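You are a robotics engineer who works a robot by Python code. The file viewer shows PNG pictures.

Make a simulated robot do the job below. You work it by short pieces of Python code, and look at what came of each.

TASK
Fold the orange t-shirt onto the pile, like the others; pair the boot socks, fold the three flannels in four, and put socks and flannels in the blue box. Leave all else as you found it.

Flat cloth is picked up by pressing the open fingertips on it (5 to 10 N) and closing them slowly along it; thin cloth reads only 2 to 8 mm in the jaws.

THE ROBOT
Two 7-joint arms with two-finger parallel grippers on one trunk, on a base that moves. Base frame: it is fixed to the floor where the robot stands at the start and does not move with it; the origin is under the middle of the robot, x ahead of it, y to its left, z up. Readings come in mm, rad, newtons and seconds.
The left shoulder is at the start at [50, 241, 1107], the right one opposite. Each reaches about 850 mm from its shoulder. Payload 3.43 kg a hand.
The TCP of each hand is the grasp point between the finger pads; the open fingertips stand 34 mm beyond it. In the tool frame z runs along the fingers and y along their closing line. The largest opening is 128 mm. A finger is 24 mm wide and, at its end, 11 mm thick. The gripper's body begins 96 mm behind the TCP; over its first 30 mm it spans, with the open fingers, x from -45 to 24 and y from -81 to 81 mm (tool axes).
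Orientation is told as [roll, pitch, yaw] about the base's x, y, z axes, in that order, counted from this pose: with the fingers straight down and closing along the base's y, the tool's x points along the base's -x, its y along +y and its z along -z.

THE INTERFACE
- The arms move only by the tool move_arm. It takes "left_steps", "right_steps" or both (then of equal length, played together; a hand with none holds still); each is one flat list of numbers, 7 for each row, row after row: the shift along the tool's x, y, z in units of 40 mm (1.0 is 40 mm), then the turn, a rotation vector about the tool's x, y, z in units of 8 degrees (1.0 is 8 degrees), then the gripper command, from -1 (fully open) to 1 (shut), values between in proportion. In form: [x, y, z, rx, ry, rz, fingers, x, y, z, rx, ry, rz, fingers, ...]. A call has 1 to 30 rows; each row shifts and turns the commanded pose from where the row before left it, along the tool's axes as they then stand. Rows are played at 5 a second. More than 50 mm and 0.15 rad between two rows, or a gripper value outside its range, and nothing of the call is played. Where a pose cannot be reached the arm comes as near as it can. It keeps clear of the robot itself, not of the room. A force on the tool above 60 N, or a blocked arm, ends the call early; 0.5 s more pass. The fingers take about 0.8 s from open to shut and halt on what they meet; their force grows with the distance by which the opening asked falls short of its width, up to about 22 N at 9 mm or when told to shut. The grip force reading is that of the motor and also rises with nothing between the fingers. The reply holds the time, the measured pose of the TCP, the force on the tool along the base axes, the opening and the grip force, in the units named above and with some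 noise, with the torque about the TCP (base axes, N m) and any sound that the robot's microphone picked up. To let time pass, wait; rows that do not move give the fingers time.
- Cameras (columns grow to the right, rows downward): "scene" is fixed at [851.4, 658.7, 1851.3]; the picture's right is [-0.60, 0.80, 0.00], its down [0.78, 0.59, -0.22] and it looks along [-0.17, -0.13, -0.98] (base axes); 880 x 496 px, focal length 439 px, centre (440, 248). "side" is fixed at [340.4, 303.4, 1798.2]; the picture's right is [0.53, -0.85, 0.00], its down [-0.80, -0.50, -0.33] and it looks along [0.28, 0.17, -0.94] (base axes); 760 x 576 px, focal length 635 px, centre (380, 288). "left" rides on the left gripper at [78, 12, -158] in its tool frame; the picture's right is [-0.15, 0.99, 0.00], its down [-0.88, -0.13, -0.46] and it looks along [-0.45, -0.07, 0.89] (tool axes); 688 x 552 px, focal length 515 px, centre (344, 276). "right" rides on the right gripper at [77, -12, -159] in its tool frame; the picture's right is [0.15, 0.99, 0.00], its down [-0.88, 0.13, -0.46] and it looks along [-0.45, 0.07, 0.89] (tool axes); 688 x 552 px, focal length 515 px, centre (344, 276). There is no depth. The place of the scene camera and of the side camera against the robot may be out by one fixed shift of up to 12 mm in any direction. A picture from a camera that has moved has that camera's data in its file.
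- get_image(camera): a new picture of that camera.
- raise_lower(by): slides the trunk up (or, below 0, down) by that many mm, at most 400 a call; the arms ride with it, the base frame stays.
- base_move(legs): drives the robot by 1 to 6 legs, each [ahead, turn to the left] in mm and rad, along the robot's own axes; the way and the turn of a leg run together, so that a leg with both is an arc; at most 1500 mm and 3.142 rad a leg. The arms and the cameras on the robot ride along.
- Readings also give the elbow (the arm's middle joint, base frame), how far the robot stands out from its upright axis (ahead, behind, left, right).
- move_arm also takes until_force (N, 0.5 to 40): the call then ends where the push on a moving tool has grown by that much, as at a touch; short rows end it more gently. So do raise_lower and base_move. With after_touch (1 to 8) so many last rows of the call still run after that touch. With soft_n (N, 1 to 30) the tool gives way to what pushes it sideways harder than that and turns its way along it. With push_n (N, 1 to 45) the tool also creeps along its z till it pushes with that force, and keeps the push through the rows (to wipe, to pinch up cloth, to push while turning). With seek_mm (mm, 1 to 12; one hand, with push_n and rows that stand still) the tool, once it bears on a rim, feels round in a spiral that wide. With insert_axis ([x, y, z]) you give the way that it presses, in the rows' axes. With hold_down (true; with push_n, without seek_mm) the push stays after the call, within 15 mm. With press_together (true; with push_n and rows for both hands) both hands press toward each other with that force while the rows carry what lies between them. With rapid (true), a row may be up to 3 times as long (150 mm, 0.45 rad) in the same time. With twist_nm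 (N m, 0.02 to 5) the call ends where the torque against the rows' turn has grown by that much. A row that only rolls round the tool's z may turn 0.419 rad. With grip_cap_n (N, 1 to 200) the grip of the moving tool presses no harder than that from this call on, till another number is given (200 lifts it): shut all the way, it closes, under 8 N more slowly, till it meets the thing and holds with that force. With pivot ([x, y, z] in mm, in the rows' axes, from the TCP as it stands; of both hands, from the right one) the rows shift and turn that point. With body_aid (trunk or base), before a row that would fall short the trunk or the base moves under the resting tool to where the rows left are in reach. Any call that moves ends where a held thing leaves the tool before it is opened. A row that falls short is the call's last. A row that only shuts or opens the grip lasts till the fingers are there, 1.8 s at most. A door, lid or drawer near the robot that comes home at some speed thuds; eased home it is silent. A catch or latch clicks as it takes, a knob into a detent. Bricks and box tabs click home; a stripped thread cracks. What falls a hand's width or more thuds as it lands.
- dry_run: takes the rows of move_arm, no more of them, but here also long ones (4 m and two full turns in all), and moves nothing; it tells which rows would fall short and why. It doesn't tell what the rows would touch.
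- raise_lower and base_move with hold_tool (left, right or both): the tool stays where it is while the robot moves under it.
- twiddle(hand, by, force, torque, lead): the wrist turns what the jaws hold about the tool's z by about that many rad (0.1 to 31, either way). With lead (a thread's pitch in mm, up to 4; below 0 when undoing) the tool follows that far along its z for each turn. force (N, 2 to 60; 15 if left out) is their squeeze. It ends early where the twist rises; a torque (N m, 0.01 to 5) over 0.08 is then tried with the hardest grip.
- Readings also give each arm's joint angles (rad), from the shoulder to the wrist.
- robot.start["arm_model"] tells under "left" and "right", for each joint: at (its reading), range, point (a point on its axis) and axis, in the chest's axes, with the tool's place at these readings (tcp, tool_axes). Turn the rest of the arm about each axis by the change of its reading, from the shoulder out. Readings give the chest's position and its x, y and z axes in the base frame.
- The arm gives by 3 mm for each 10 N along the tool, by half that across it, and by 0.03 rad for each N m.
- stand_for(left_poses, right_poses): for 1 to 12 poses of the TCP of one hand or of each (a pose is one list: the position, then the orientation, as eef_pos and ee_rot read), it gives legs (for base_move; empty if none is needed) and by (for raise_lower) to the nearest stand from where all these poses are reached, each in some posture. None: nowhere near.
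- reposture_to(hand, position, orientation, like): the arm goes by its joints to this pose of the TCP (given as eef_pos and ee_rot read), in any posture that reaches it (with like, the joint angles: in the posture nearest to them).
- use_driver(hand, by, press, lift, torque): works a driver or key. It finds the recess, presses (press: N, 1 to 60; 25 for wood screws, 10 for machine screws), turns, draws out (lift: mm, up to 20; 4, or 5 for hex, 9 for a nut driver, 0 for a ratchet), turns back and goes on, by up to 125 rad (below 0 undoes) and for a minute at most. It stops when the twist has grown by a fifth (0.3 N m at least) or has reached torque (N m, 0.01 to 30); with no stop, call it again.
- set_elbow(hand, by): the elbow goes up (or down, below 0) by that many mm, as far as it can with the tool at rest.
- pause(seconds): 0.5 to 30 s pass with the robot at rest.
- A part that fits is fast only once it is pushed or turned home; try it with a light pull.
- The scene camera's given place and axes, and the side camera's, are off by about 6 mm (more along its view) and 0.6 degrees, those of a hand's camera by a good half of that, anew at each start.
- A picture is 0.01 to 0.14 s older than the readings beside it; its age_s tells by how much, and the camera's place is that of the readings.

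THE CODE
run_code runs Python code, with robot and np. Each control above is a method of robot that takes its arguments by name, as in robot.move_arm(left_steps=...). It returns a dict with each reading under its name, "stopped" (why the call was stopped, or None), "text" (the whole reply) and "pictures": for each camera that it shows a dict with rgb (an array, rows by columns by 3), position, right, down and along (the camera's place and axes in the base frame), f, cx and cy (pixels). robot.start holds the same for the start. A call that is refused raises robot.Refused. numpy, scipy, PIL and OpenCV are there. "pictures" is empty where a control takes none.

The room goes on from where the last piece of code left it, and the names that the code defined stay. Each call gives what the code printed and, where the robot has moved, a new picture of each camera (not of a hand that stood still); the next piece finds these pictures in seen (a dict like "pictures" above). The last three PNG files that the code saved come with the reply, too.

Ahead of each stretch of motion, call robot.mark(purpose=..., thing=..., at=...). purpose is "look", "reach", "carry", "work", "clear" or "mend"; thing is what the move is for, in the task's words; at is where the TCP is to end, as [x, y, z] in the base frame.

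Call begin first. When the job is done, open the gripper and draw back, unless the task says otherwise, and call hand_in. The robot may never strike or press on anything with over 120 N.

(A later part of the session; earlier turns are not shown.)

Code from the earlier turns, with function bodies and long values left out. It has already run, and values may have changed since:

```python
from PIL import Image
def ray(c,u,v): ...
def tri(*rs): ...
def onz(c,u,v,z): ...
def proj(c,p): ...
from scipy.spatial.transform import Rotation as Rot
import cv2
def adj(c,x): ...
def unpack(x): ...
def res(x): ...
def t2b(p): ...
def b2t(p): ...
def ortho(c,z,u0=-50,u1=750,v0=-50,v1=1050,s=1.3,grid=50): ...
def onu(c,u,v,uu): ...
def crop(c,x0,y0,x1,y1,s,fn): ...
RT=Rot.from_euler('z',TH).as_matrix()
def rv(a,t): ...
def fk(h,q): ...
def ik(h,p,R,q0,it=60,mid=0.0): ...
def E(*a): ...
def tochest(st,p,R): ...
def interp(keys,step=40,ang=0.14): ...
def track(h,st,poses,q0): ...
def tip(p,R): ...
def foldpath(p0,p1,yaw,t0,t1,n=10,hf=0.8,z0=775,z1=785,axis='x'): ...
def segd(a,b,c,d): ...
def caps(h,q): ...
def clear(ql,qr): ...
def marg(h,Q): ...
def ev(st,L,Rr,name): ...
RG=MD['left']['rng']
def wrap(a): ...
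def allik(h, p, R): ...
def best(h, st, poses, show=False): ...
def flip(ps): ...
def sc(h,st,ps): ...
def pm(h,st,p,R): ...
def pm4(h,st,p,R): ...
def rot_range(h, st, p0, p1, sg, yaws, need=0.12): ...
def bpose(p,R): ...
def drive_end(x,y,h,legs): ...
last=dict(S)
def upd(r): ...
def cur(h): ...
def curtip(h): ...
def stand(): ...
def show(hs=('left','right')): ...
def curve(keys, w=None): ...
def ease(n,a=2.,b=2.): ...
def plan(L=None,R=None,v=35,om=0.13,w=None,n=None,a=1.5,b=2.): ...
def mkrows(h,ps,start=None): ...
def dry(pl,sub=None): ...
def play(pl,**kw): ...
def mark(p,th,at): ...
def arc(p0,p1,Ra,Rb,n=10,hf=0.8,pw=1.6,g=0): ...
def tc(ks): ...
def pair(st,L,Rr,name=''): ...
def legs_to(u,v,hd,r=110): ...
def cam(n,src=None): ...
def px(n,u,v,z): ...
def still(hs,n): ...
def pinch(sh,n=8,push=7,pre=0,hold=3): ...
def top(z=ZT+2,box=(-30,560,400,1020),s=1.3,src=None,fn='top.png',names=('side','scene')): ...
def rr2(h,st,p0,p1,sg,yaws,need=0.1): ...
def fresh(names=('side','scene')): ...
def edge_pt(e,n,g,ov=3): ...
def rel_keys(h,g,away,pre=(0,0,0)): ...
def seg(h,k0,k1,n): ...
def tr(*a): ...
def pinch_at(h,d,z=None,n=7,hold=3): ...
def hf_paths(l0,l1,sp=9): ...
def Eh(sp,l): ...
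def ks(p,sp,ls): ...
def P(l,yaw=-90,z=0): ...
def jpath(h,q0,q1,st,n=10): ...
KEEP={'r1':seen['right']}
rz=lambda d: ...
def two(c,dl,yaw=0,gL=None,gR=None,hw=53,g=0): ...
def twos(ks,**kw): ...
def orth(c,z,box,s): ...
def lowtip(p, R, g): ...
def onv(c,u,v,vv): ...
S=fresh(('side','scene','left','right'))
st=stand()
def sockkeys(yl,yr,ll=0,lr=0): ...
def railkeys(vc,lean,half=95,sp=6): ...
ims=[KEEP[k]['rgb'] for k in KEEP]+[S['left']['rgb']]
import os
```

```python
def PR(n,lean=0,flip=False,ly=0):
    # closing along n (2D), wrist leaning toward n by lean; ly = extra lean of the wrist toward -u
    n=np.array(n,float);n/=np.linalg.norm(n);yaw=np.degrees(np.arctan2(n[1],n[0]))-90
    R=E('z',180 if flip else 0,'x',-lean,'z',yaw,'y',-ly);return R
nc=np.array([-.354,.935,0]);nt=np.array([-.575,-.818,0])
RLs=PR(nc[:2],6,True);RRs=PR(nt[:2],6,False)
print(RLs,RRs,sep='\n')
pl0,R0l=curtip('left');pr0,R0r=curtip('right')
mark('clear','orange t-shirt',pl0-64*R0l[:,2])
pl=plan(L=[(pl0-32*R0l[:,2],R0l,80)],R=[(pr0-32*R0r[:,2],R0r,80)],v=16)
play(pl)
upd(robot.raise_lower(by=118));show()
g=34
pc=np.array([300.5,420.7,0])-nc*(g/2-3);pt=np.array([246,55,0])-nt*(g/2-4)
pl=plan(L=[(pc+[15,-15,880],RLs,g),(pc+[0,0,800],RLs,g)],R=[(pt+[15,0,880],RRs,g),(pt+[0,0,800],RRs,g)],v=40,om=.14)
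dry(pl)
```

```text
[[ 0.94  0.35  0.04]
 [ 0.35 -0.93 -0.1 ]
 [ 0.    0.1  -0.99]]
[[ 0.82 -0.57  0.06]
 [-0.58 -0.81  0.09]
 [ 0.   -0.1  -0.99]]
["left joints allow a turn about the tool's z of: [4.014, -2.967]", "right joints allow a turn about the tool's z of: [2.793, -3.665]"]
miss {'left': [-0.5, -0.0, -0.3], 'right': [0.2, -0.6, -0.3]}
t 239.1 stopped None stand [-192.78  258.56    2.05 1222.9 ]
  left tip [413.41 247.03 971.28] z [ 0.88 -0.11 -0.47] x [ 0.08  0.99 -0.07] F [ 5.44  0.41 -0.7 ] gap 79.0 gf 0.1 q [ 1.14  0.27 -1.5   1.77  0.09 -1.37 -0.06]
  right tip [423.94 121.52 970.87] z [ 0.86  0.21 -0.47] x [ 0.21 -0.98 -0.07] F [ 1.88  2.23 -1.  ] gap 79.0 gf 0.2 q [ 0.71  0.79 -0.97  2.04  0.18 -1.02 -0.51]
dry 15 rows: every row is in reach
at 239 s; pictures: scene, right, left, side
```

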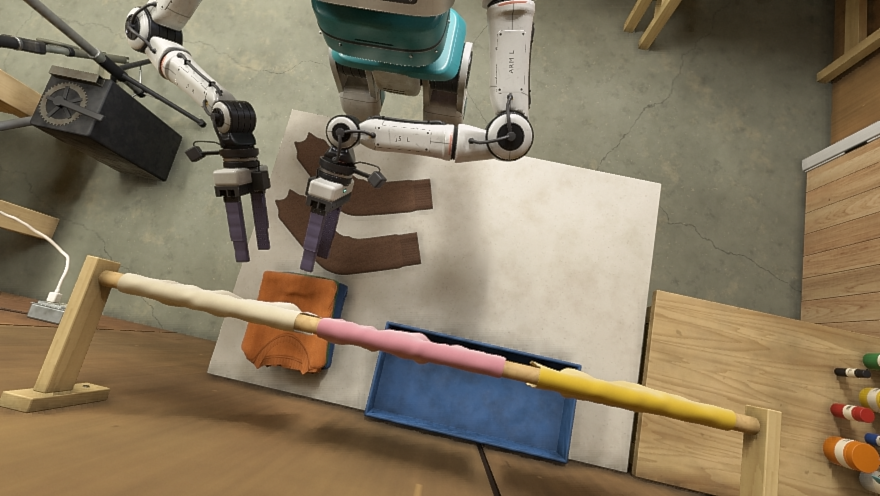

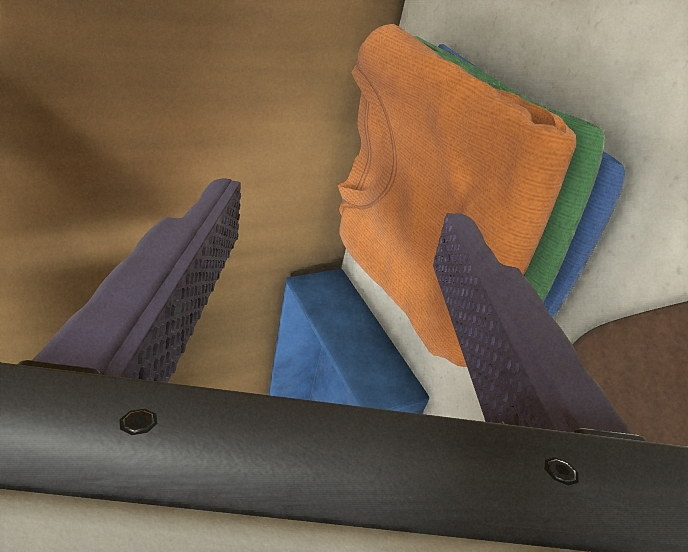

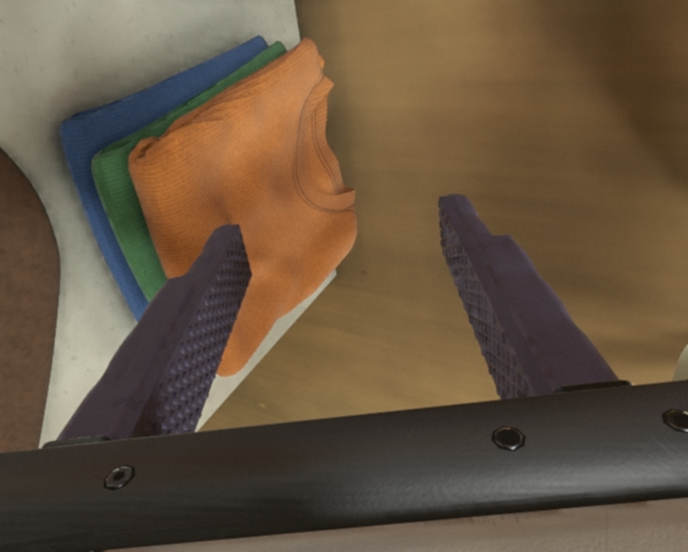

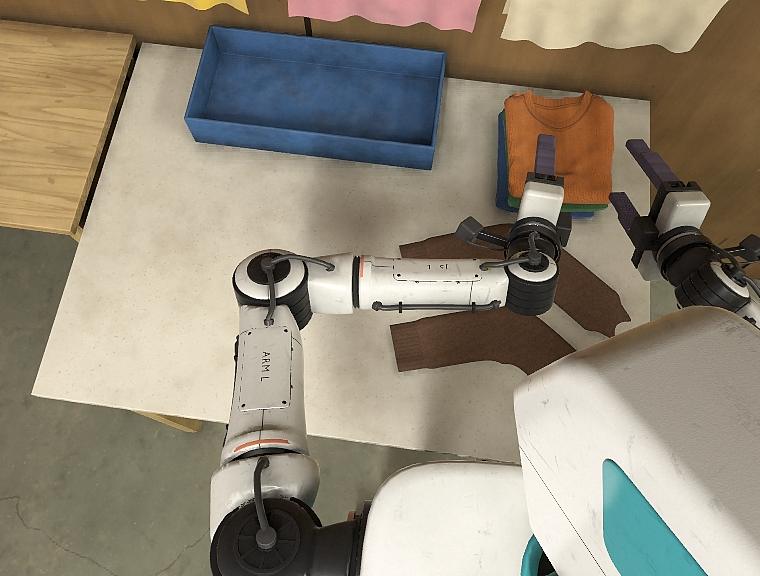

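```python
mark('reach','boot socks',pc+[0,0,818])
play(pl);show()
def overlay(c,pts,fn=None,col=(0,255,0),s=1.5):
    im=cv2.resize(np.ascontiguousarray(c['rgb']),None,fx=s,fy=s,interpolation=cv2.INTER_CUBIC)
    for p in pts:
        q=t2b(p)-c['position'];z=q@c['along'];x=c['cx']+c['f']*(q@c['right'])/z;y=c['cy']+c['f']*(q@c['down'])/z
        cv2.circle(im,(int(x*s),int(y*s)),3,col,-1)
    if fn: Image.fromarray(im).save(fn)
    return im
def foot(p,R,g,z=None):
    # corners of the two fingertips' footprints
    out=[]
    for sg in(1,-1):
        for a in(g/2,g/2+11):
            for b in(-12,12):
                q=np.array(p,float)+sg*a*R[:,1]+b*R[:,0]
                if z is not None:q[2]=z
                out.append(q)
    return out
S=fresh(('left','right'))
Image.fromarray(np.hstack([overlay(S['left'],foot(pc+[0,0,783],RLs,g),s=1.3),overlay(S['right'],foot(pt+[0,0,783],RRs,g),s=1.3)])).save('o.png')
```

```text
["left joints allow a turn about the tool's z of: [1.047, -4.887]", "right joints allow a turn about the tool's z of: [5.236, -1.396]"]
miss {'left': [2.2, 0.2, 0.8], 'right': [0.3, -0.2, 0.5]}
t 243.1 stopped None stand [-192.78  258.56    2.05 1223.3 ]
  left tip [307.65 407.85 800.79] z [ 0.05 -0.09 -0.99] x [0.94 0.35 0.01] F [ 0.32 -0.25  1.1 ] gap 33.0 gf 0.1 q [ 1.32  0.55 -1.69  1.48  1.4  -1.2  -1.86]
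  right tip [253.82  65.39 800.49] z [ 0.06  0.09 -0.99] x [ 0.82 -0.57  0.  ] F [-0.48 -0.33 -2.  ] gap 35.3 gf 0.0 q [ 0.93  0.84 -1.25  1.83  1.12 -1.4  -1.56]
at 243 s; pictures: scene, right, left, side, o.png
```

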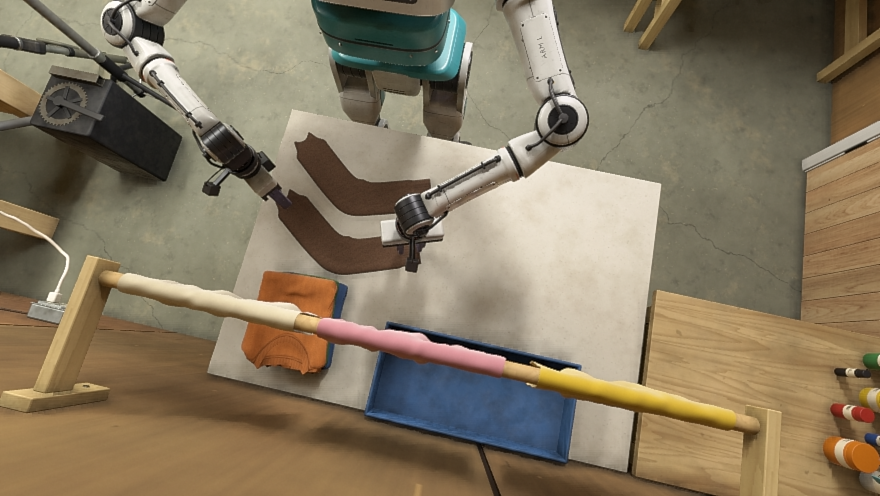

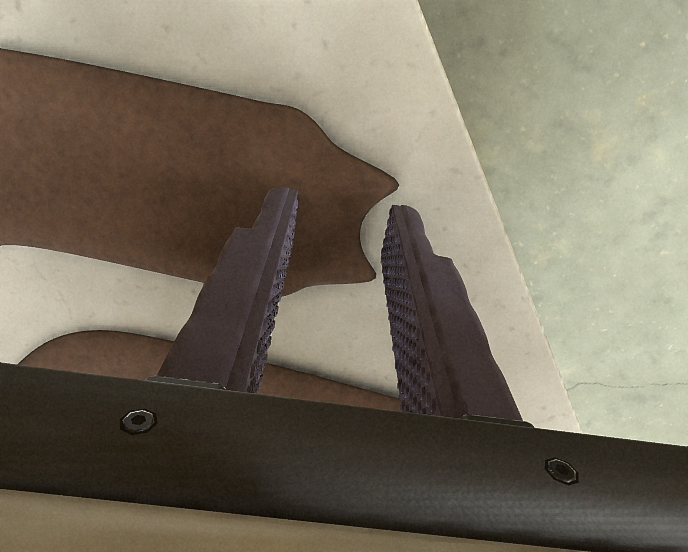

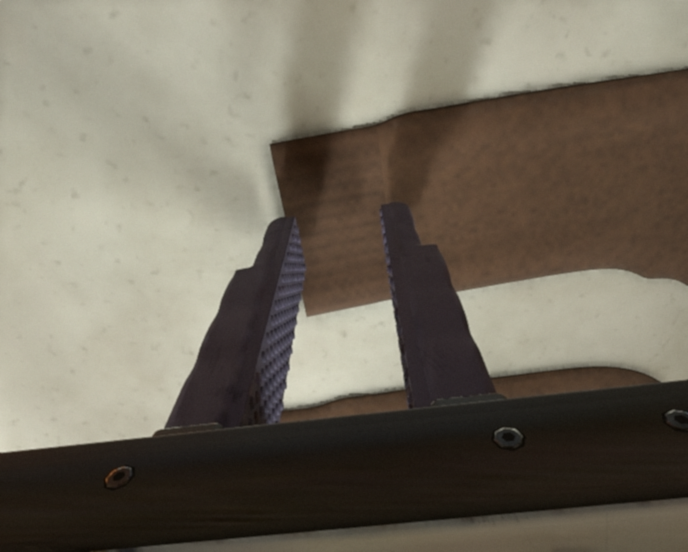

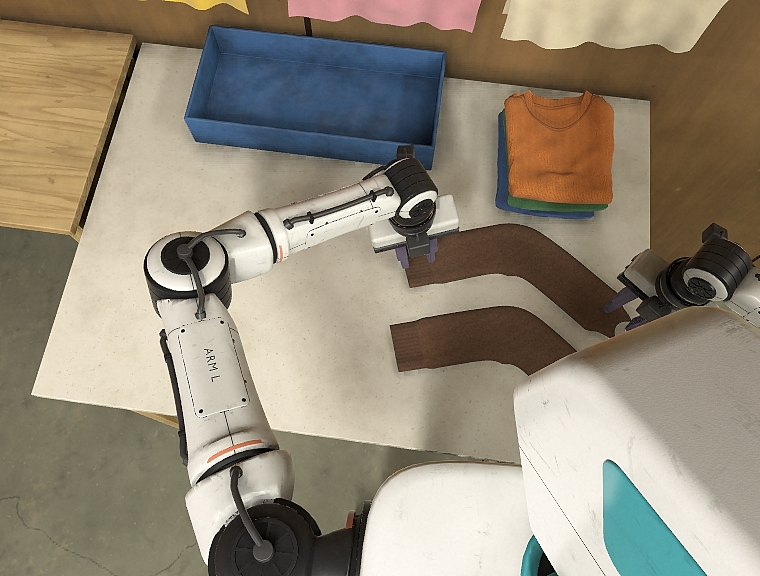

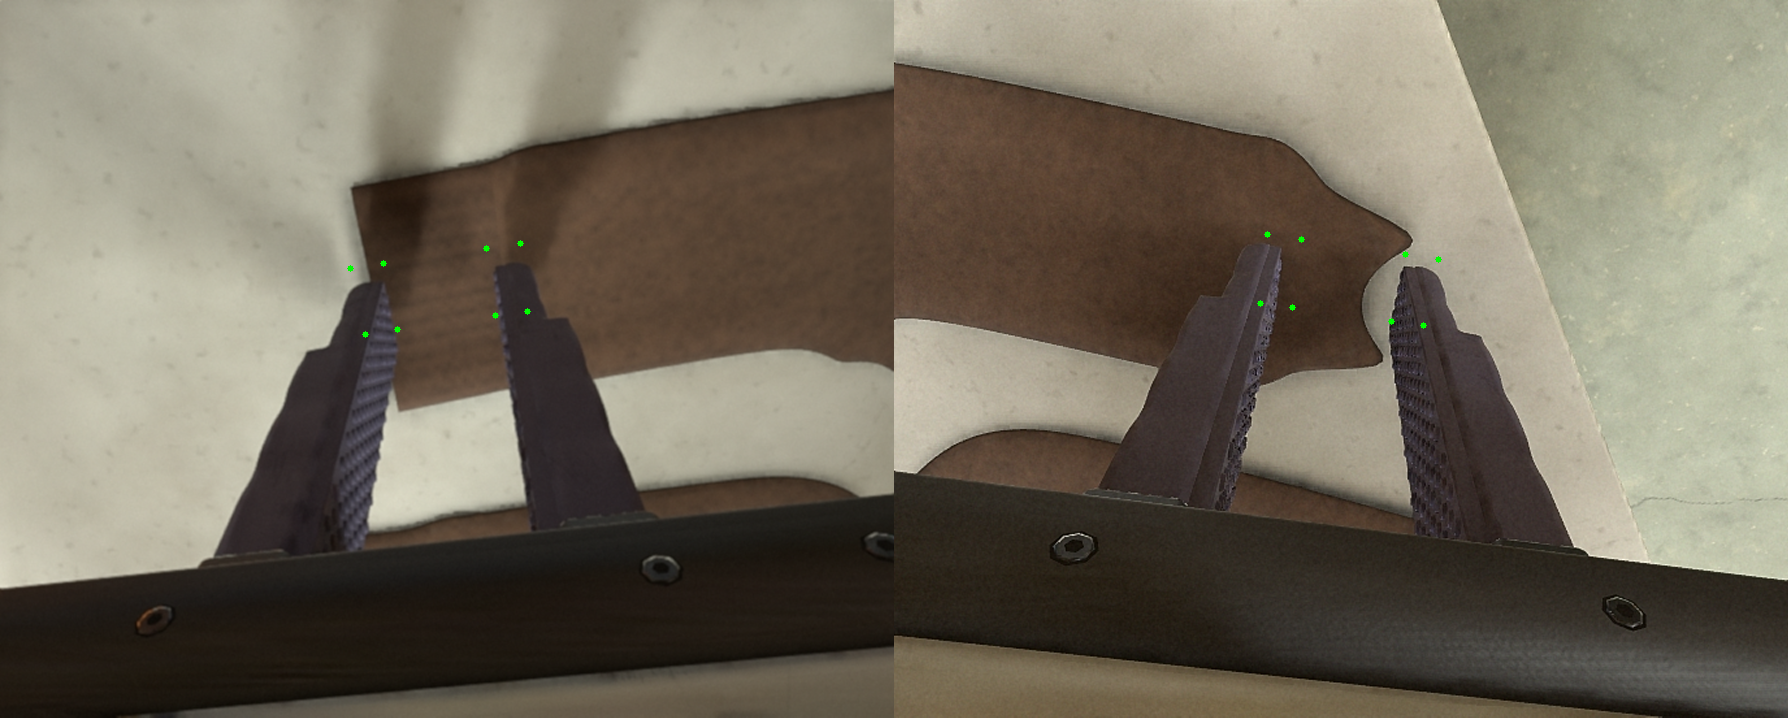

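```python
ims=[]
for h in('left','right'):
    p,R=curtip(h);im=overlay(S[h],foot(p,R,last[h+'_finger_gap']),s=4,col=(255,0,0));ims.append(im[4*130:4*330,4*240:4*450])
Image.fromarray(np.hstack(ims)).save('o.png')
for h,pts in(('left',[(272,144),(307,316)]),('right',[(398,186),(360,236),(375,277)])):
    print(h,[b2t(onz(S[h],x,y,786)).round(1) for x,y in pts])
```

```text
left [array([334.3, 441. , 786. ]), array([259.4, 413.5, 786. ])]
right [array([257.9,  40.7, 786. ]), array([244.5,  64.5, 786. ]), array([224. ,  66.8, 786. ])]
at 243 s; pictures: o.png
```

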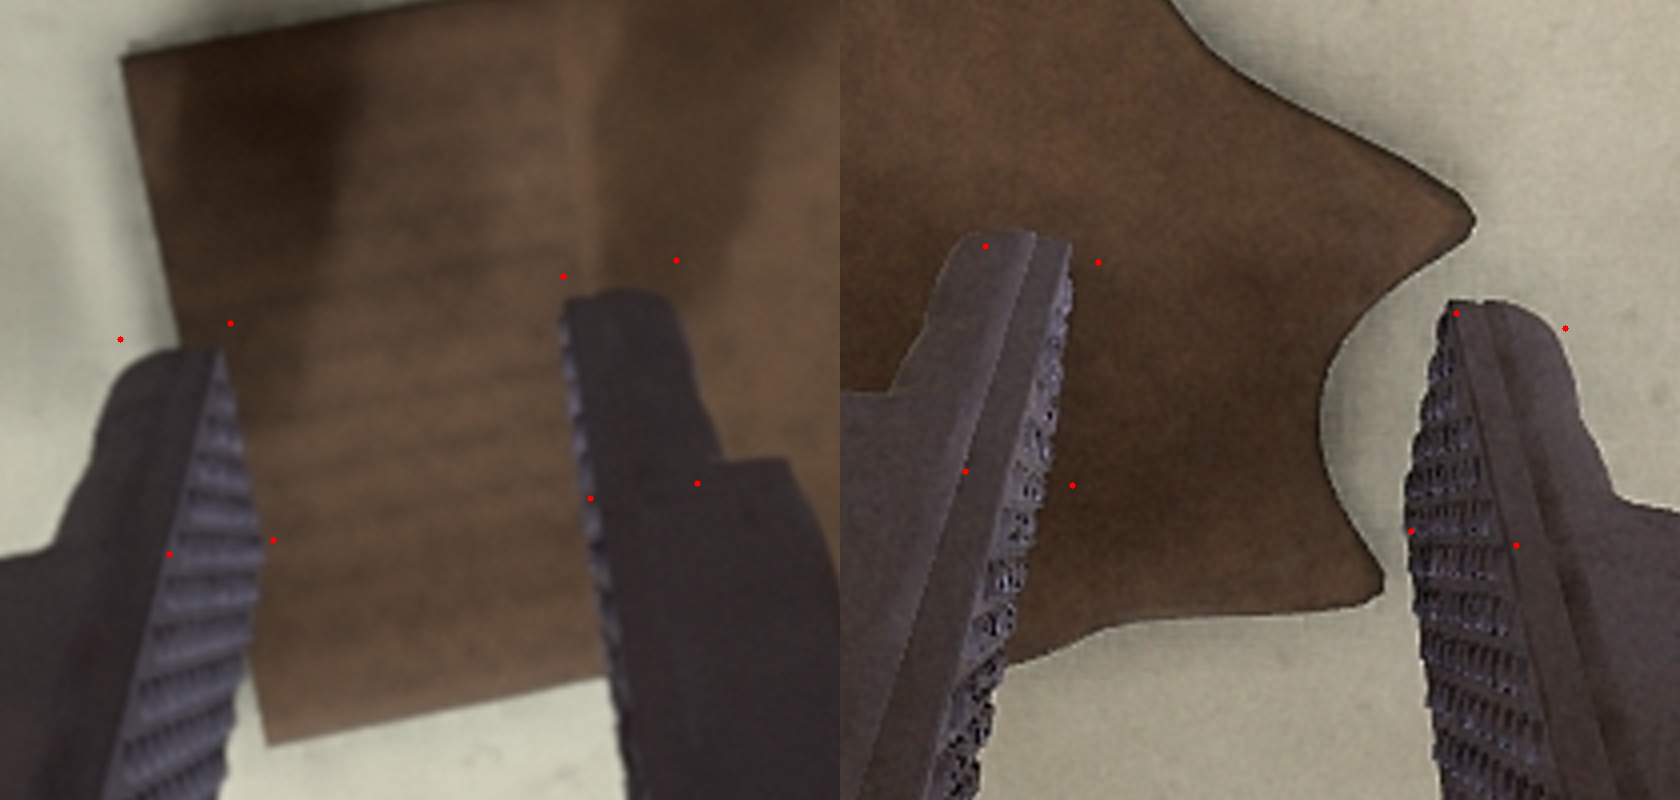

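```python
pc=np.array([297,427,0])-nc*(g/2-3);pt=np.array([244.5,63.5,0])-nt*(g/2-5)
mark('reach','boot socks',pc+[0,0,817])
pl=plan(L=[(pc+[0,0,787],RLs,g)],R=[(pt+[0,0,787],RRs,g)],v=8)
play(pl)
play(still(['left','right'],5),push_n=7);show()
pinch({'left':-nc*13,'right':-nt*13},n=8)
```

```text
["left joints allow a turn about the tool's z of: [1.047, -4.887]", "right joints allow a turn about the tool's z of: [5.411, -1.571]"]
miss {'left': [-0.5, 0.1, -0.1], 'right': [0.3, 0.0, 0.3]}
["left joints allow a turn about the tool's z of: [1.047, -5.76]", "right joints allow a turn about the tool's z of: [5.411, -1.571]"]
miss {'left': [0.0, -1.2, -4.2], 'right': [0.5, 0.9, -4.1]}
t 246.5 stopped None stand [-192.78  258.56    2.05 1223.4 ]
  left tip [301.43 412.81 782.67] z [ 0.04 -0.09 -0.99] x [0.94 0.35 0.  ] F [ 0.37 -0.16  7.2 ] gap 33.0 gf 0.0 q [ 1.28  0.55 -1.7   1.46  1.38 -1.18 -1.87]
  right tip [252.16  74.26 783.17] z [ 0.06  0.08 -1.  ] x [ 0.82 -0.57  0.  ] F [0.55 1.72 5.3 ] gap 34.2 gf 0.0 q [ 0.91  0.8  -1.27  1.8   1.09 -1.38 -1.55]
["left joints allow a turn about the tool's z of: [1.047, -5.76]", "right joints allow a turn about the tool's z of: [5.411, -1.571]"]
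miss {'left': [0.2, -0.3, -0.9], 'right': [-0.4, -0.6, -1.3]}
t 249.0 stopped None stand [-192.82  258.47    2.05 1223.4 ]
  left tip [306.28 400.37 781.79] z [ 0.04 -0.1  -0.99] x [ 0.93  0.36 -0.  ] F [ 0.63 -0.06  5.1 ] gap 5.6 gf 4.8 q [ 1.28  0.51 -1.69  1.43  1.38 -1.18 -1.86]
  right tip [259.2   84.25 781.89] z [ 0.06  0.08 -0.99] x [ 0.82 -0.57  0.  ] F [-1.53 -1.94  7.8 ] gap 5.0 gf 4.1 q [ 0.92  0.76 -1.27  1.76  1.08 -1.38 -1.55]
at 249 s; pictures: scene, right, left, side
```

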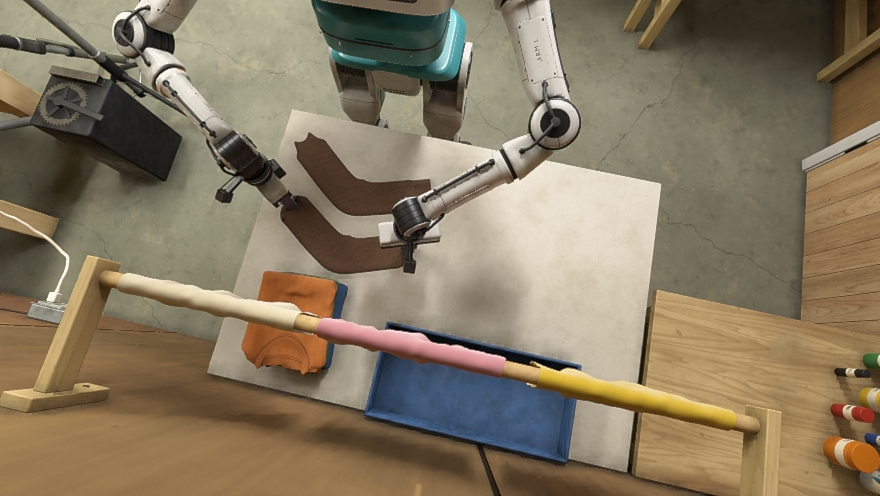

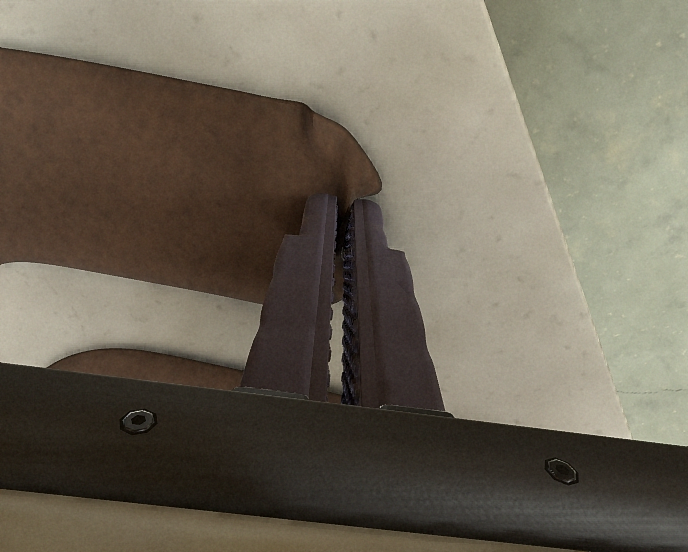

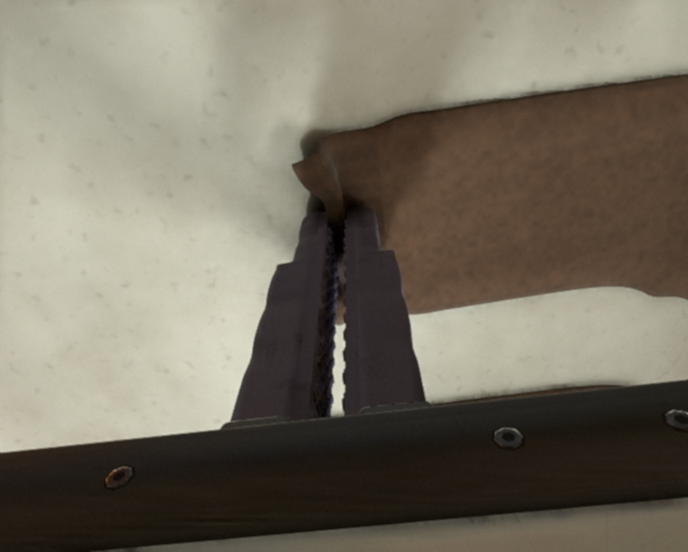

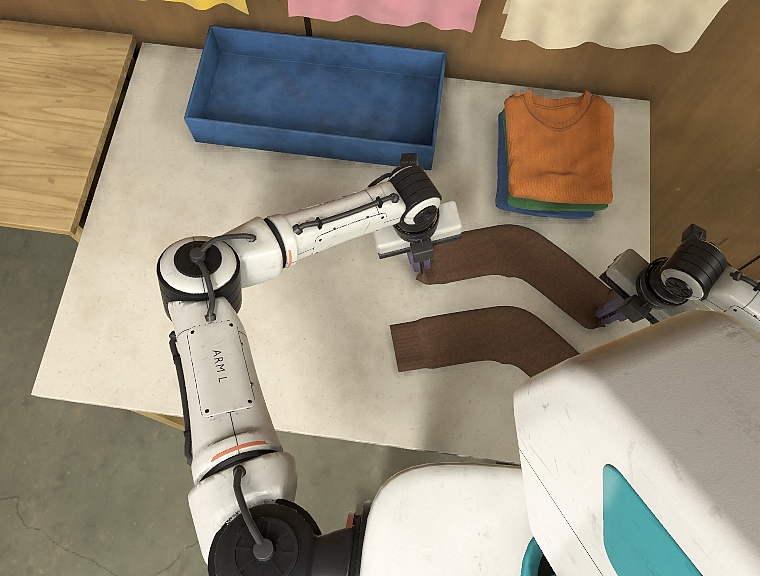

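```python
pL,RL=curtip('left');pR,RR=curtip('right')
tL=np.array([159.9,398.9,0]);tR=np.array([95.7,85.8,0])
RL2=rz(-3.1)@RL;RR2=rz(-3.1)@RR
mark('carry','boot socks',tL+[0,0,830])
pl=plan(L=[(pL+[-12,0,35],RL,0),((pL+tL)/2*[1,1,0]+[10,0,872],RL2,0),(tL+[38,0,868],RL2,0)],R=[(pR+[-12,0,35],RR,0),((pR+tR)/2*[1,1,0]+[10,0,872],RR2,0),(tR+[38,0,868],RR2,0)],v=20,w=[38,85,45])
d=dry(pl)
if 'fall short' not in d['text']: play(pl);show()
```

```text
dry 12 rows: every row is in reach
["left joints allow a turn about the tool's z of: [1.396, -4.712]", "right joints allow a turn about the tool's z of: [4.363, -1.92]"]
miss {'left': [0.5, 1.4, -2.3], 'right': [0.8, 0.5, -3.1]}
t 251.9 stopped None stand [-192.78  258.56    2.05 1223.  ]
  left tip [198.41 400.34 865.71] z [ 0.03 -0.11 -0.99] x [ 0.95  0.3  -0.01] F [2.19 0.   1.  ] gap 5.2 gf 4.4 q [ 1.4   0.74 -1.67  2.    1.37 -1.32 -1.59]
  right tip [134.47  86.32 864.87] z [ 0.06  0.08 -1.  ] x [ 0.79 -0.62  0.  ] F [1.13 1.79 0.2 ] gap 5.0 gf 4.0 q [ 0.91  0.96 -1.22  2.35  1.13 -1.58 -1.15]
at 252 s; pictures: scene, right, left, side
```

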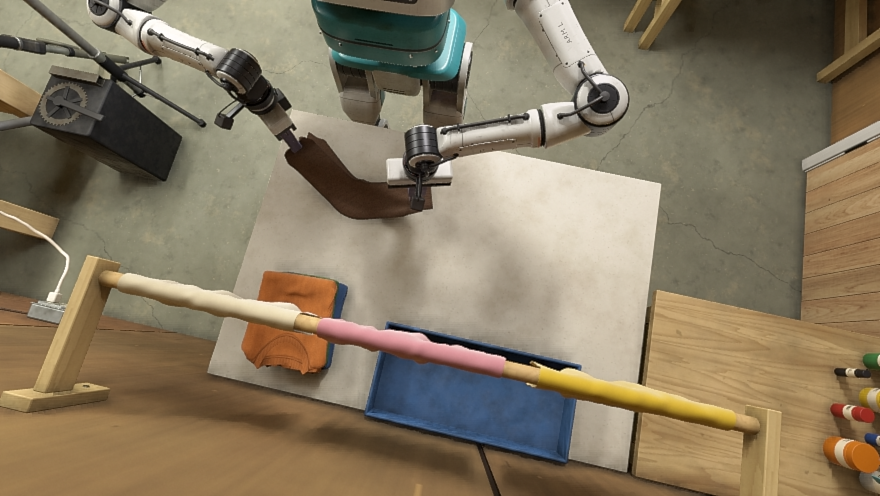

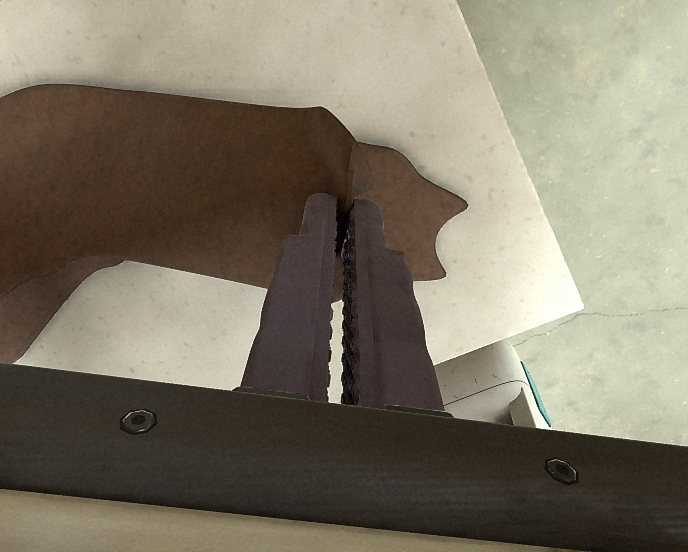

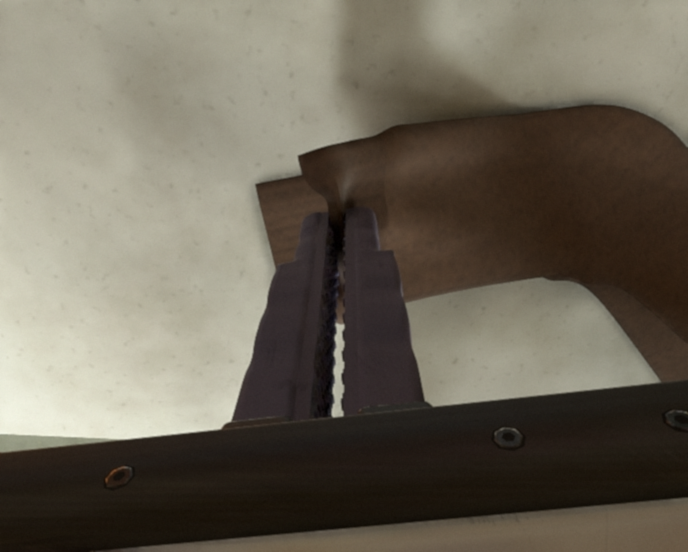

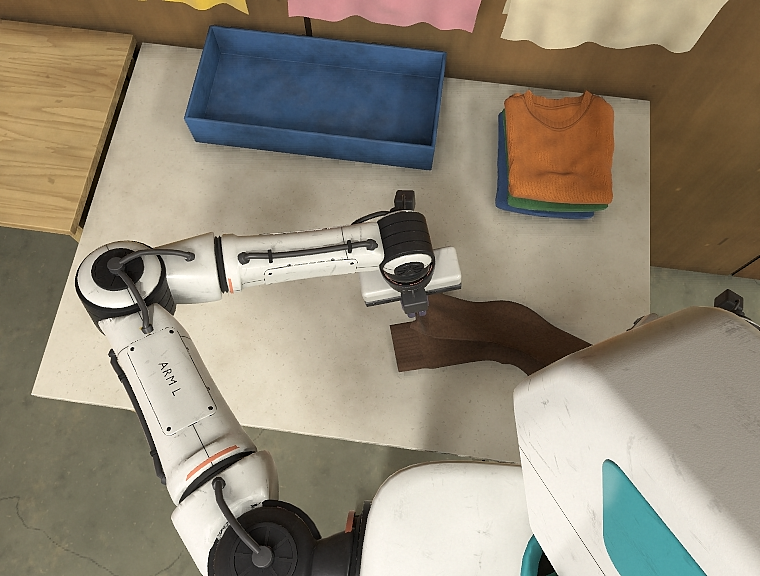

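```python
for h,pts in(('left',[(256,184)]),('right',[(468,205),(436,245),(445,277)])):
    print(h,[b2t(onz(seen[h],x,y,786)).round(1) for x,y in pts])
pl=plan(L=[(tL+[14,0,835],RL2,0),(tL+[0,0,801],RL2,0)],R=[(tR+[14,0,835],RR2,0),(tR+[0,0,801],RR2,0)],v=12)
d=dry(pl)
if 'fall short' not in d['text']: play(pl);show()
top(z=788,box=(0,330,0,470),s=2.0,src=fresh(),fn='t0.png')
```

```text
left [array([190.6, 438. , 786. ])]
right [array([ 93.5,  41.7, 786. ]), array([ 80.2,  66.8, 786. ]), array([ 59.7,  70.7, 786. ])]
dry 9 rows: every row is in reach
["left joints allow a turn about the tool's z of: [1.571, -5.061]", "right joints allow a turn about the tool's z of: [4.887, -2.094]"]
miss {'left': [0.4, -0.9, -0.1], 'right': [0.1, -0.1, 0.1]}
t 254.0 stopped None stand [-192.78  258.56    2.05 1223.  ]
  left tip [160.26 397.99 800.88] z [ 0.03 -0.1  -0.99] x [ 0.95  0.31 -0.  ] F [ 1.59 -0.6   1.1 ] gap 5.2 gf 4.6 q [ 1.26  0.74 -1.75  2.06  1.16 -1.24 -1.48]
  right tip [ 95.82  85.71 801.11] z [ 0.07  0.08 -0.99] x [ 0.78 -0.62  0.  ] F [ 1.4   0.69 -0.2 ] gap 4.9 gf 4.7 q [ 0.73  0.99 -1.33  2.37  0.87 -1.45 -1.1 ]
at 254 s; pictures: scene, right, left, side, t0.png
```

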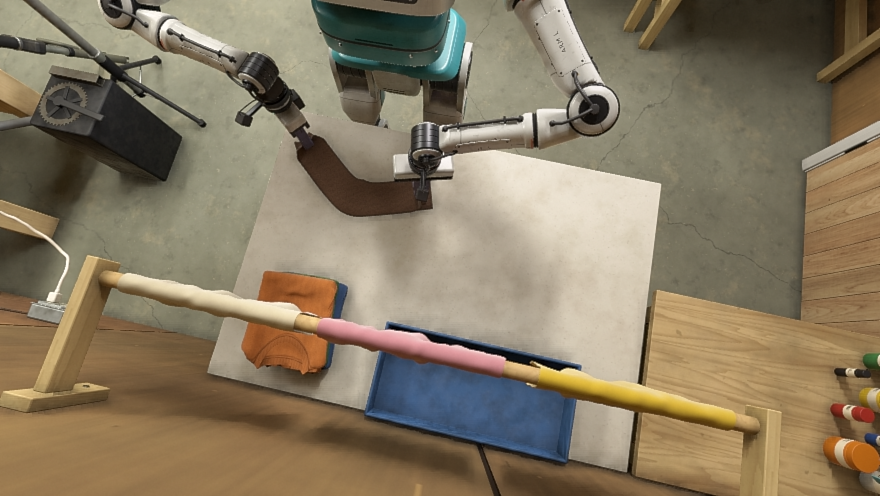

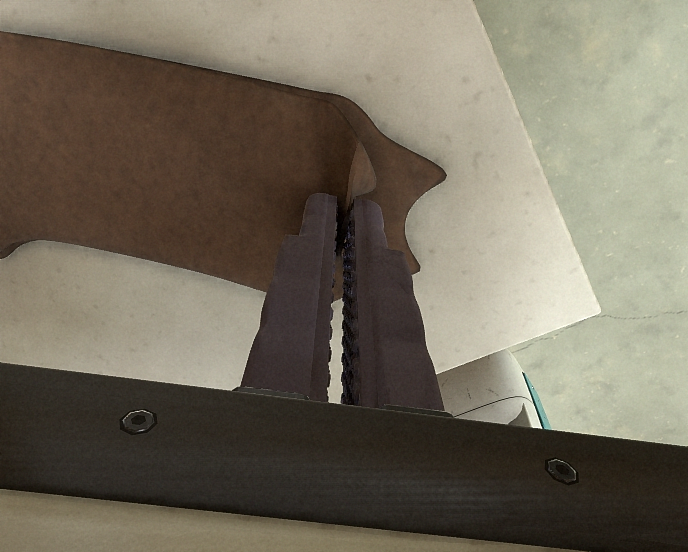

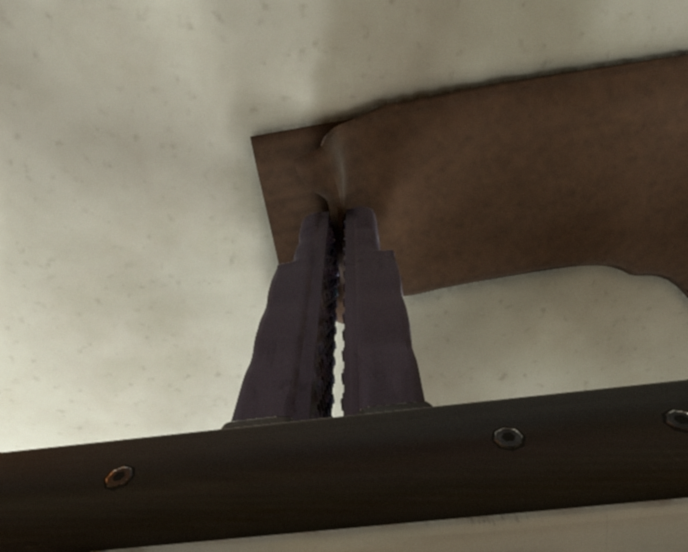

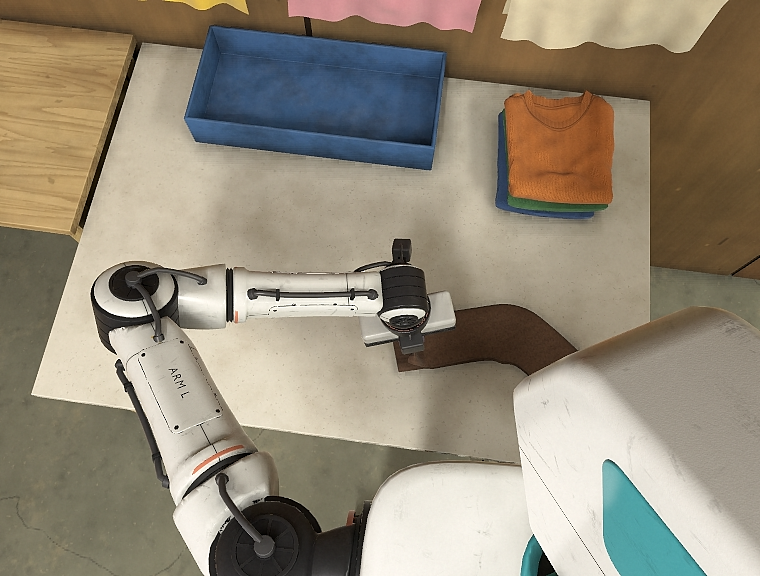

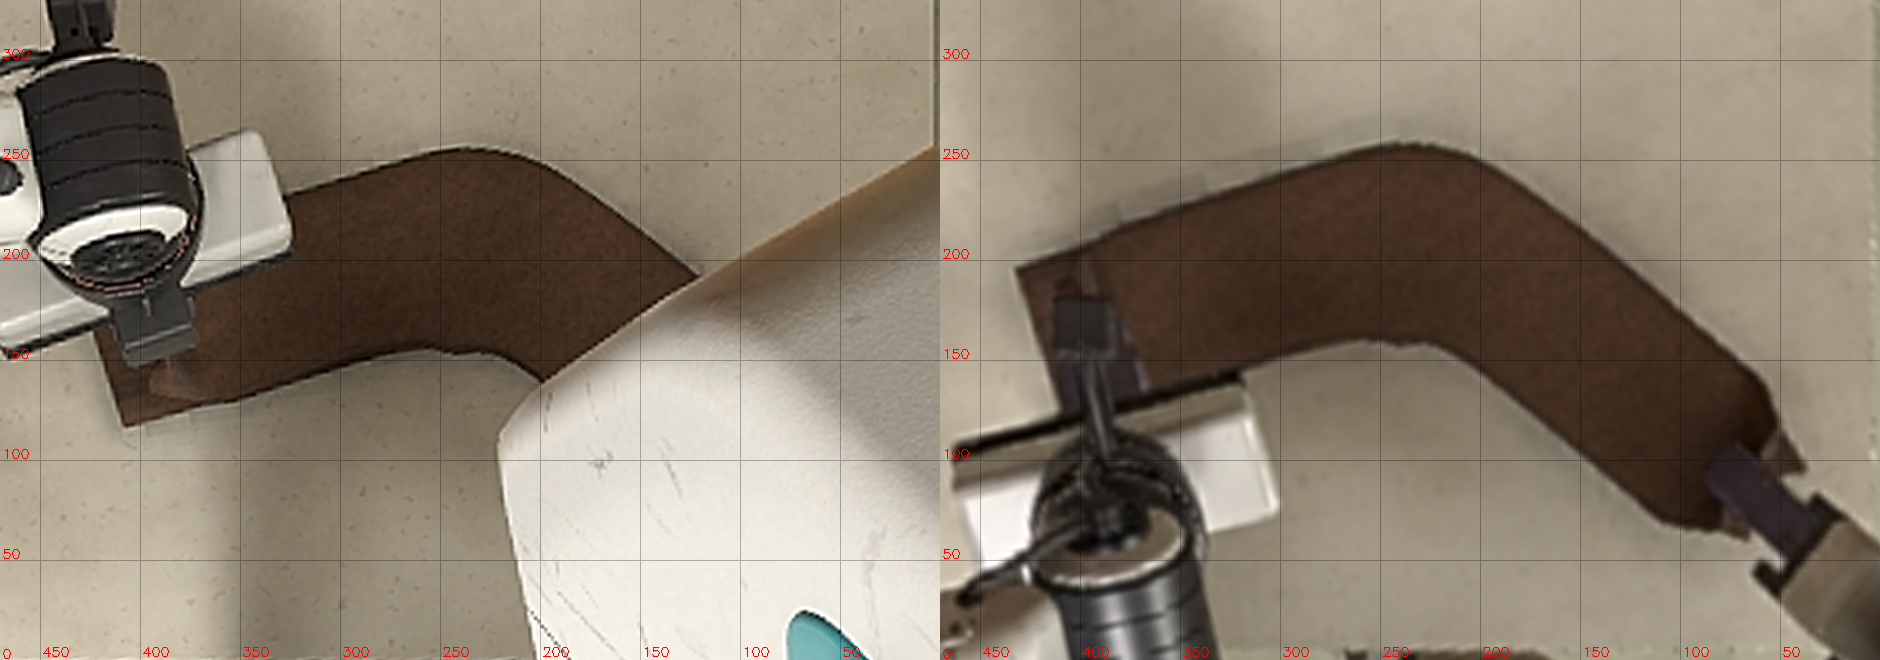

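```python
nc2=rz(-3.1)@nc;nt2=rz(-3.1)@nt
mark('clear','boot socks',tL+nc2*16+[0,0,836])
pl=plan(L=[(tL+nc2*17+[0,0,802],RL2,40)],R=[(tR+nt2*17+[0,0,802],RR2,40)],v=5,n=4)
play(pl);show()
```

```text
["left joints allow a turn about the tool's z of: [1.571, -5.061]", "right joints allow a turn about the tool's z of: [4.887, -2.094]"]
miss {'left': [-0.3, 0.0, 0.1], 'right': [-0.4, 0.3, 0.3]}
t 255.5 stopped None stand [-192.78  258.56    2.05 1223.  ]
  left tip [154.4  415.13 802.09] z [ 0.03 -0.1  -0.99] x [ 0.95  0.31 -0.  ] F [ 1.52 -0.02  1.4 ] gap 40.0 gf 0.1 q [ 1.26  0.81 -1.76  2.09  1.16 -1.23 -1.5 ]
  right tip [ 84.77  72.78 802.28] z [ 0.07  0.08 -0.99] x [ 0.78 -0.62  0.  ] F [ 0.37  2.79 -0.6 ] gap 40.2 gf 0.2 q [ 0.71  1.05 -1.34  2.41  0.86 -1.43 -1.11]
at 256 s; pictures: scene, right, left, side
```

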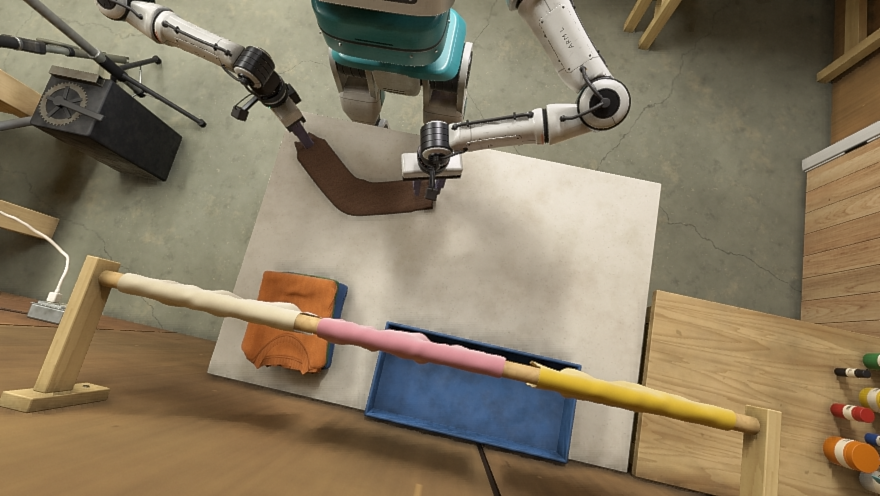

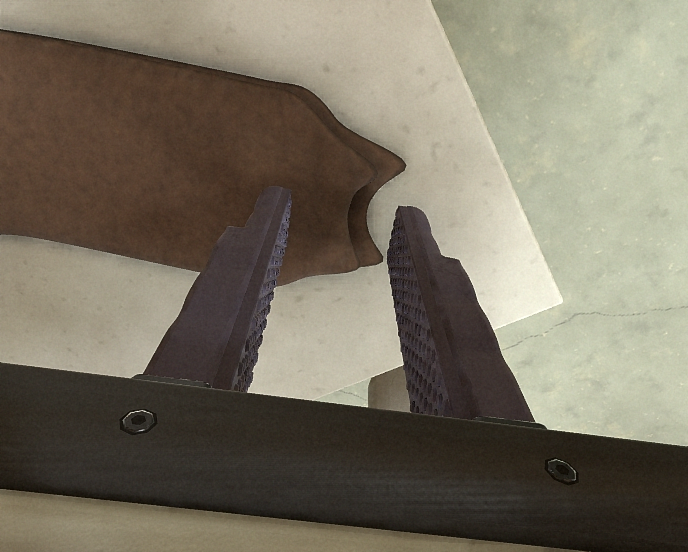

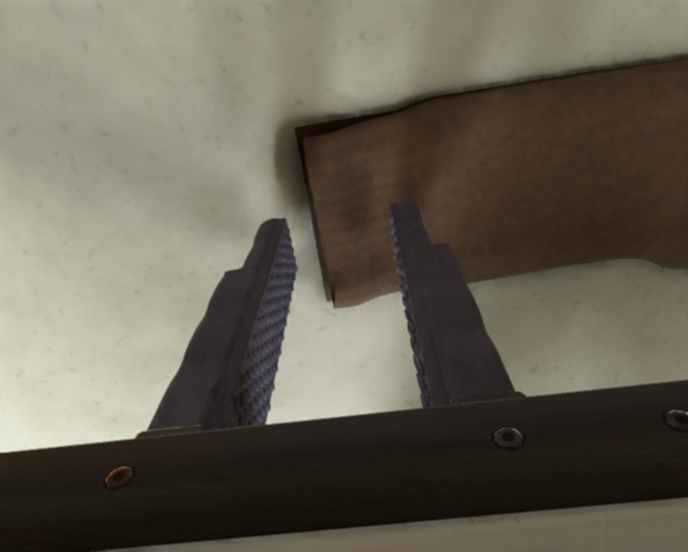

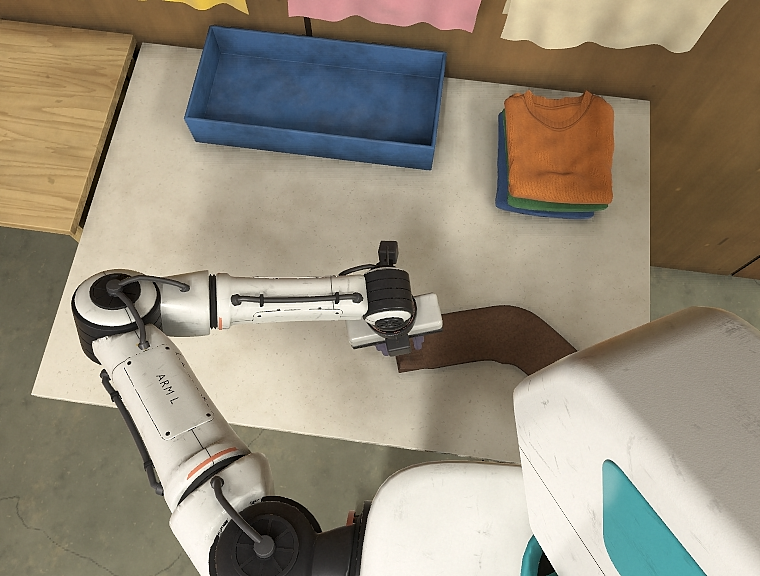

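```python
st=stand()
fa=np.array([0.984,-0.178,0])
def rot(ax,d): return Rot.from_rotvec(np.array(ax,float)/np.linalg.norm(ax)*np.radians(d)).as_matrix()
def sockfold(end,tilt,ly=0,lean=6):
    if end=='cuff':
        p0=tL+[0,0,784];p1=tR+[0,0,812];n0=nc2;n1=-nt2
    else:
        p0=tR+[0,0,784];p1=tL+[0,0,812];n0=nt2;n1=-nc2
    Ra=PR(n0[:2],lean,False,ly);Rb=PR(n1[:2],-tilt,False,ly)
    return arc(p0,p1,Ra,Rb,n=12,hf=0.85)
for h in('left','right'):
    for end in('cuff','toe'):
        for tilt in(0,20,45):
            for ly in(-15,0,15):
                print(h,end,tilt,ly,sc(h,st,tc(sockfold(end,tilt,ly))))
```

```text
left cuff 0 -15 [0.03, 0.03, 0.03, 0.03]
left cuff 0 0 [0.06, 0.06, 0.06, 0.06]
left cuff 0 15 [0.04, 0.04, 0.04, 0.04]
left cuff 20 -15 [-0.23, -0.23, -0.23, -0.23]
left cuff 20 0 [-0.21, -0.21, -0.21, -0.21]
left cuff 20 15 [-0.21, -0.21, -0.21, -0.21]
left cuff 45 -15 [-9, -9, -9, -9]
left cuff 45 0 [-9, -9, -9, -9]
left cuff 45 15 [-9, -9, -9, -9]
left toe 0 -15 [-0.05, -0.05, -0.05, -0.05]
left toe 0 0 [-0.02, -0.02, -0.02, -0.02]
left toe 0 15 [-0.02, -0.02, -0.02, -0.02]
left toe 20 -15 [-0.05, -0.05, -0.05, -0.05]
left toe 20 0 [-0.02, -0.02, -0.02, -0.02]
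left toe 20 15 [-0.03, -0.03, -0.03, -0.03]
left toe 45 -15 [-0.06, -0.06, -0.06, -0.06]
left toe 45 0 [-0.02, -0.02, -0.02, -0.02]
left toe 45 15 [-0.03, -0.03, -0.03, -0.03]
right cuff 0 -15 [0.07, 0.07, 0.07, 0.07]
right cuff 0 0 [0.14, 0.14, 0.14, 0.14]
right cuff 0 15 [-0.01, -0.01, -0.01, -0.01]
right cuff 20 -15 [0.07, 0.07, 0.07, 0.07]
right cuff 20 0 [-0.01, -0.01, -0.01, -0.01]
right cuff 20 15 [-0.16, -0.16, -0.16, -0.16]
right cuff 45 -15 [0.05, 0.05, 0.05, 0.05]
right cuff 45 0 [-0.11, -0.11, -0.11, -0.11]
right cuff 45 15 [-0.2, -0.2, -0.2, -0.2]
right toe 0 -15 [0.19, 0.19, 0.19, 0.19]
right toe 0 0 [0.14, 0.14, 0.14, 0.14]
right toe 0 15 [-0.03, -0.03, -0.03, -0.03]
right toe 20 -15 [-0.18, -0.18, -0.18, -0.18]
right toe 20 0 [-0.09, -0.09, -0.09, -0.09]
right toe 20 15 [-0.07, -0.07, -0.07, -0.07]
right toe 45 -15 [-9, -9, -9, -9]
right toe 45 0 [-9, -9, -9, -9]
right toe 45 15 [-9, -9, -9, -9]
at 256 s; pictures: none, as the robot has not moved
```

```python
heel=np.array([212.8,234.8,0]);notch=np.array([80,66,0.]);g=44
pp=notch-nt2*(g/2-4)
p0=pp-nt2*17+[0,0,784];p1=heel+nc2*156+[0,0,810]
for tilt in(5,10,15,20):
    for ly0,ly1 in((0,0),(0,-10),(0,10),(-5,0)):
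        Ra=PR(nt2[:2],6,False,ly0);Rb=PR(-nc2[:2],-tilt,False,ly1)
        ks=arc(p0,p1,Ra,Rb,n=12,hf=0.85)+[(p1+nc2*45+[0,0,5],Rb,20)]
        print(tilt,ly0,ly1,sc('right',st,tc(ks)))
```

```text
5 0 0 [0.07, 0.07, 0.07, 0.07]
5 0 -10 [0.04, 0.04, 0.04, 0.04]
5 0 10 [0.07, 0.07, 0.07, 0.07]
5 -5 0 [0.07, 0.07, 0.07, 0.07]
10 0 0 [-0.02, -0.02, -0.02, -0.02]
10 0 -10 [-0.05, -0.05, -0.05, -0.05]
10 0 10 [-0.01, -0.01, -0.01, -0.01]
10 -5 0 [-0.02, -0.02, -0.02, -0.02]
15 0 0 [-0.11, -0.11, -0.11, -0.11]
15 0 -10 [-0.16, -0.16, -0.16, -0.16]
15 0 10 [-0.1, -0.1, -0.1, -0.1]
15 -5 0 [-0.11, -0.11, -0.11, -0.11]
20 0 0 [-0.21, -0.21, -0.21, -0.21]
20 0 -10 [-0.28, -0.28, -0.28, -0.28]
20 0 10 [-0.19, -0.19, -0.19, -0.19]
20 -5 0 [-0.21, -0.21, -0.21, -0.21]
at 256 s; pictures: none, as the robot has not moved
```

```python
Ra=PR(nt2[:2],6);Rb=PR(-nc2[:2],-7)
pl_,Rl_=curtip('left')
mark('reach','boot socks',pp+[0,0,818])
RLw=E('z',-130,'y',-20)
A=plan(L=[(pl_+[10,10,50],Rl_,40),(np.array([330,620,1020.]),RLw,36)],v=45)
n=len(A['left'])
B=plan(R=[(pp+[0,0,800],Ra,g),(pp+[0,0,789],Ra,g)],n=n)
pl={**A,**B};d=dry(pl)
if 'fall short' not in d['text']:
    play(pl);play(still(['right'],5),push_n=7);show(['right'])
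    pinch({'right':-nt2*16},n=9)
```

```text
dry 12 rows: every row is in reach
["left joints allow a turn about the tool's z of: [1.222, -4.538]", "right joints allow a turn about the tool's z of: [5.061, -2.094]"]
miss {'left': [0.3, 0.3, -1.0], 'right': [0.4, -0.3, 0.1]}
["right joints allow a turn about the tool's z of: [5.236, -2.094]"]
miss {'right': [0.3, 0.9, -5.3]}
t 260.4 stopped None stand [-192.78  258.56    2.05 1223.1 ]
  right tip [ 91.8   80.7  783.77] z [ 0.06  0.08 -0.99] x [ 0.78 -0.62  0.  ] F [-1.52 -1.18  7.9 ] gap 43.3 gf 0.1 q [ 0.7   1.   -1.36  2.34  0.82 -1.42 -1.12]
["right joints allow a turn about the tool's z of: [5.236, -2.443]"]
miss {'right': [-0.4, 0.6, -0.6]}
t 263.0 stopped None stand [-192.78  258.56    2.05 1223.1 ]
  right tip [101.32  93.92 783.21] z [ 0.07  0.09 -0.99] x [ 0.79 -0.62 -0.  ] F [ 0.08 -1.79  7.3 ] gap 7.1 gf 3.3 q [ 0.71  0.95 -1.35  2.31  0.83 -1.43 -1.12]
at 263 s; pictures: scene, right, left, side
```

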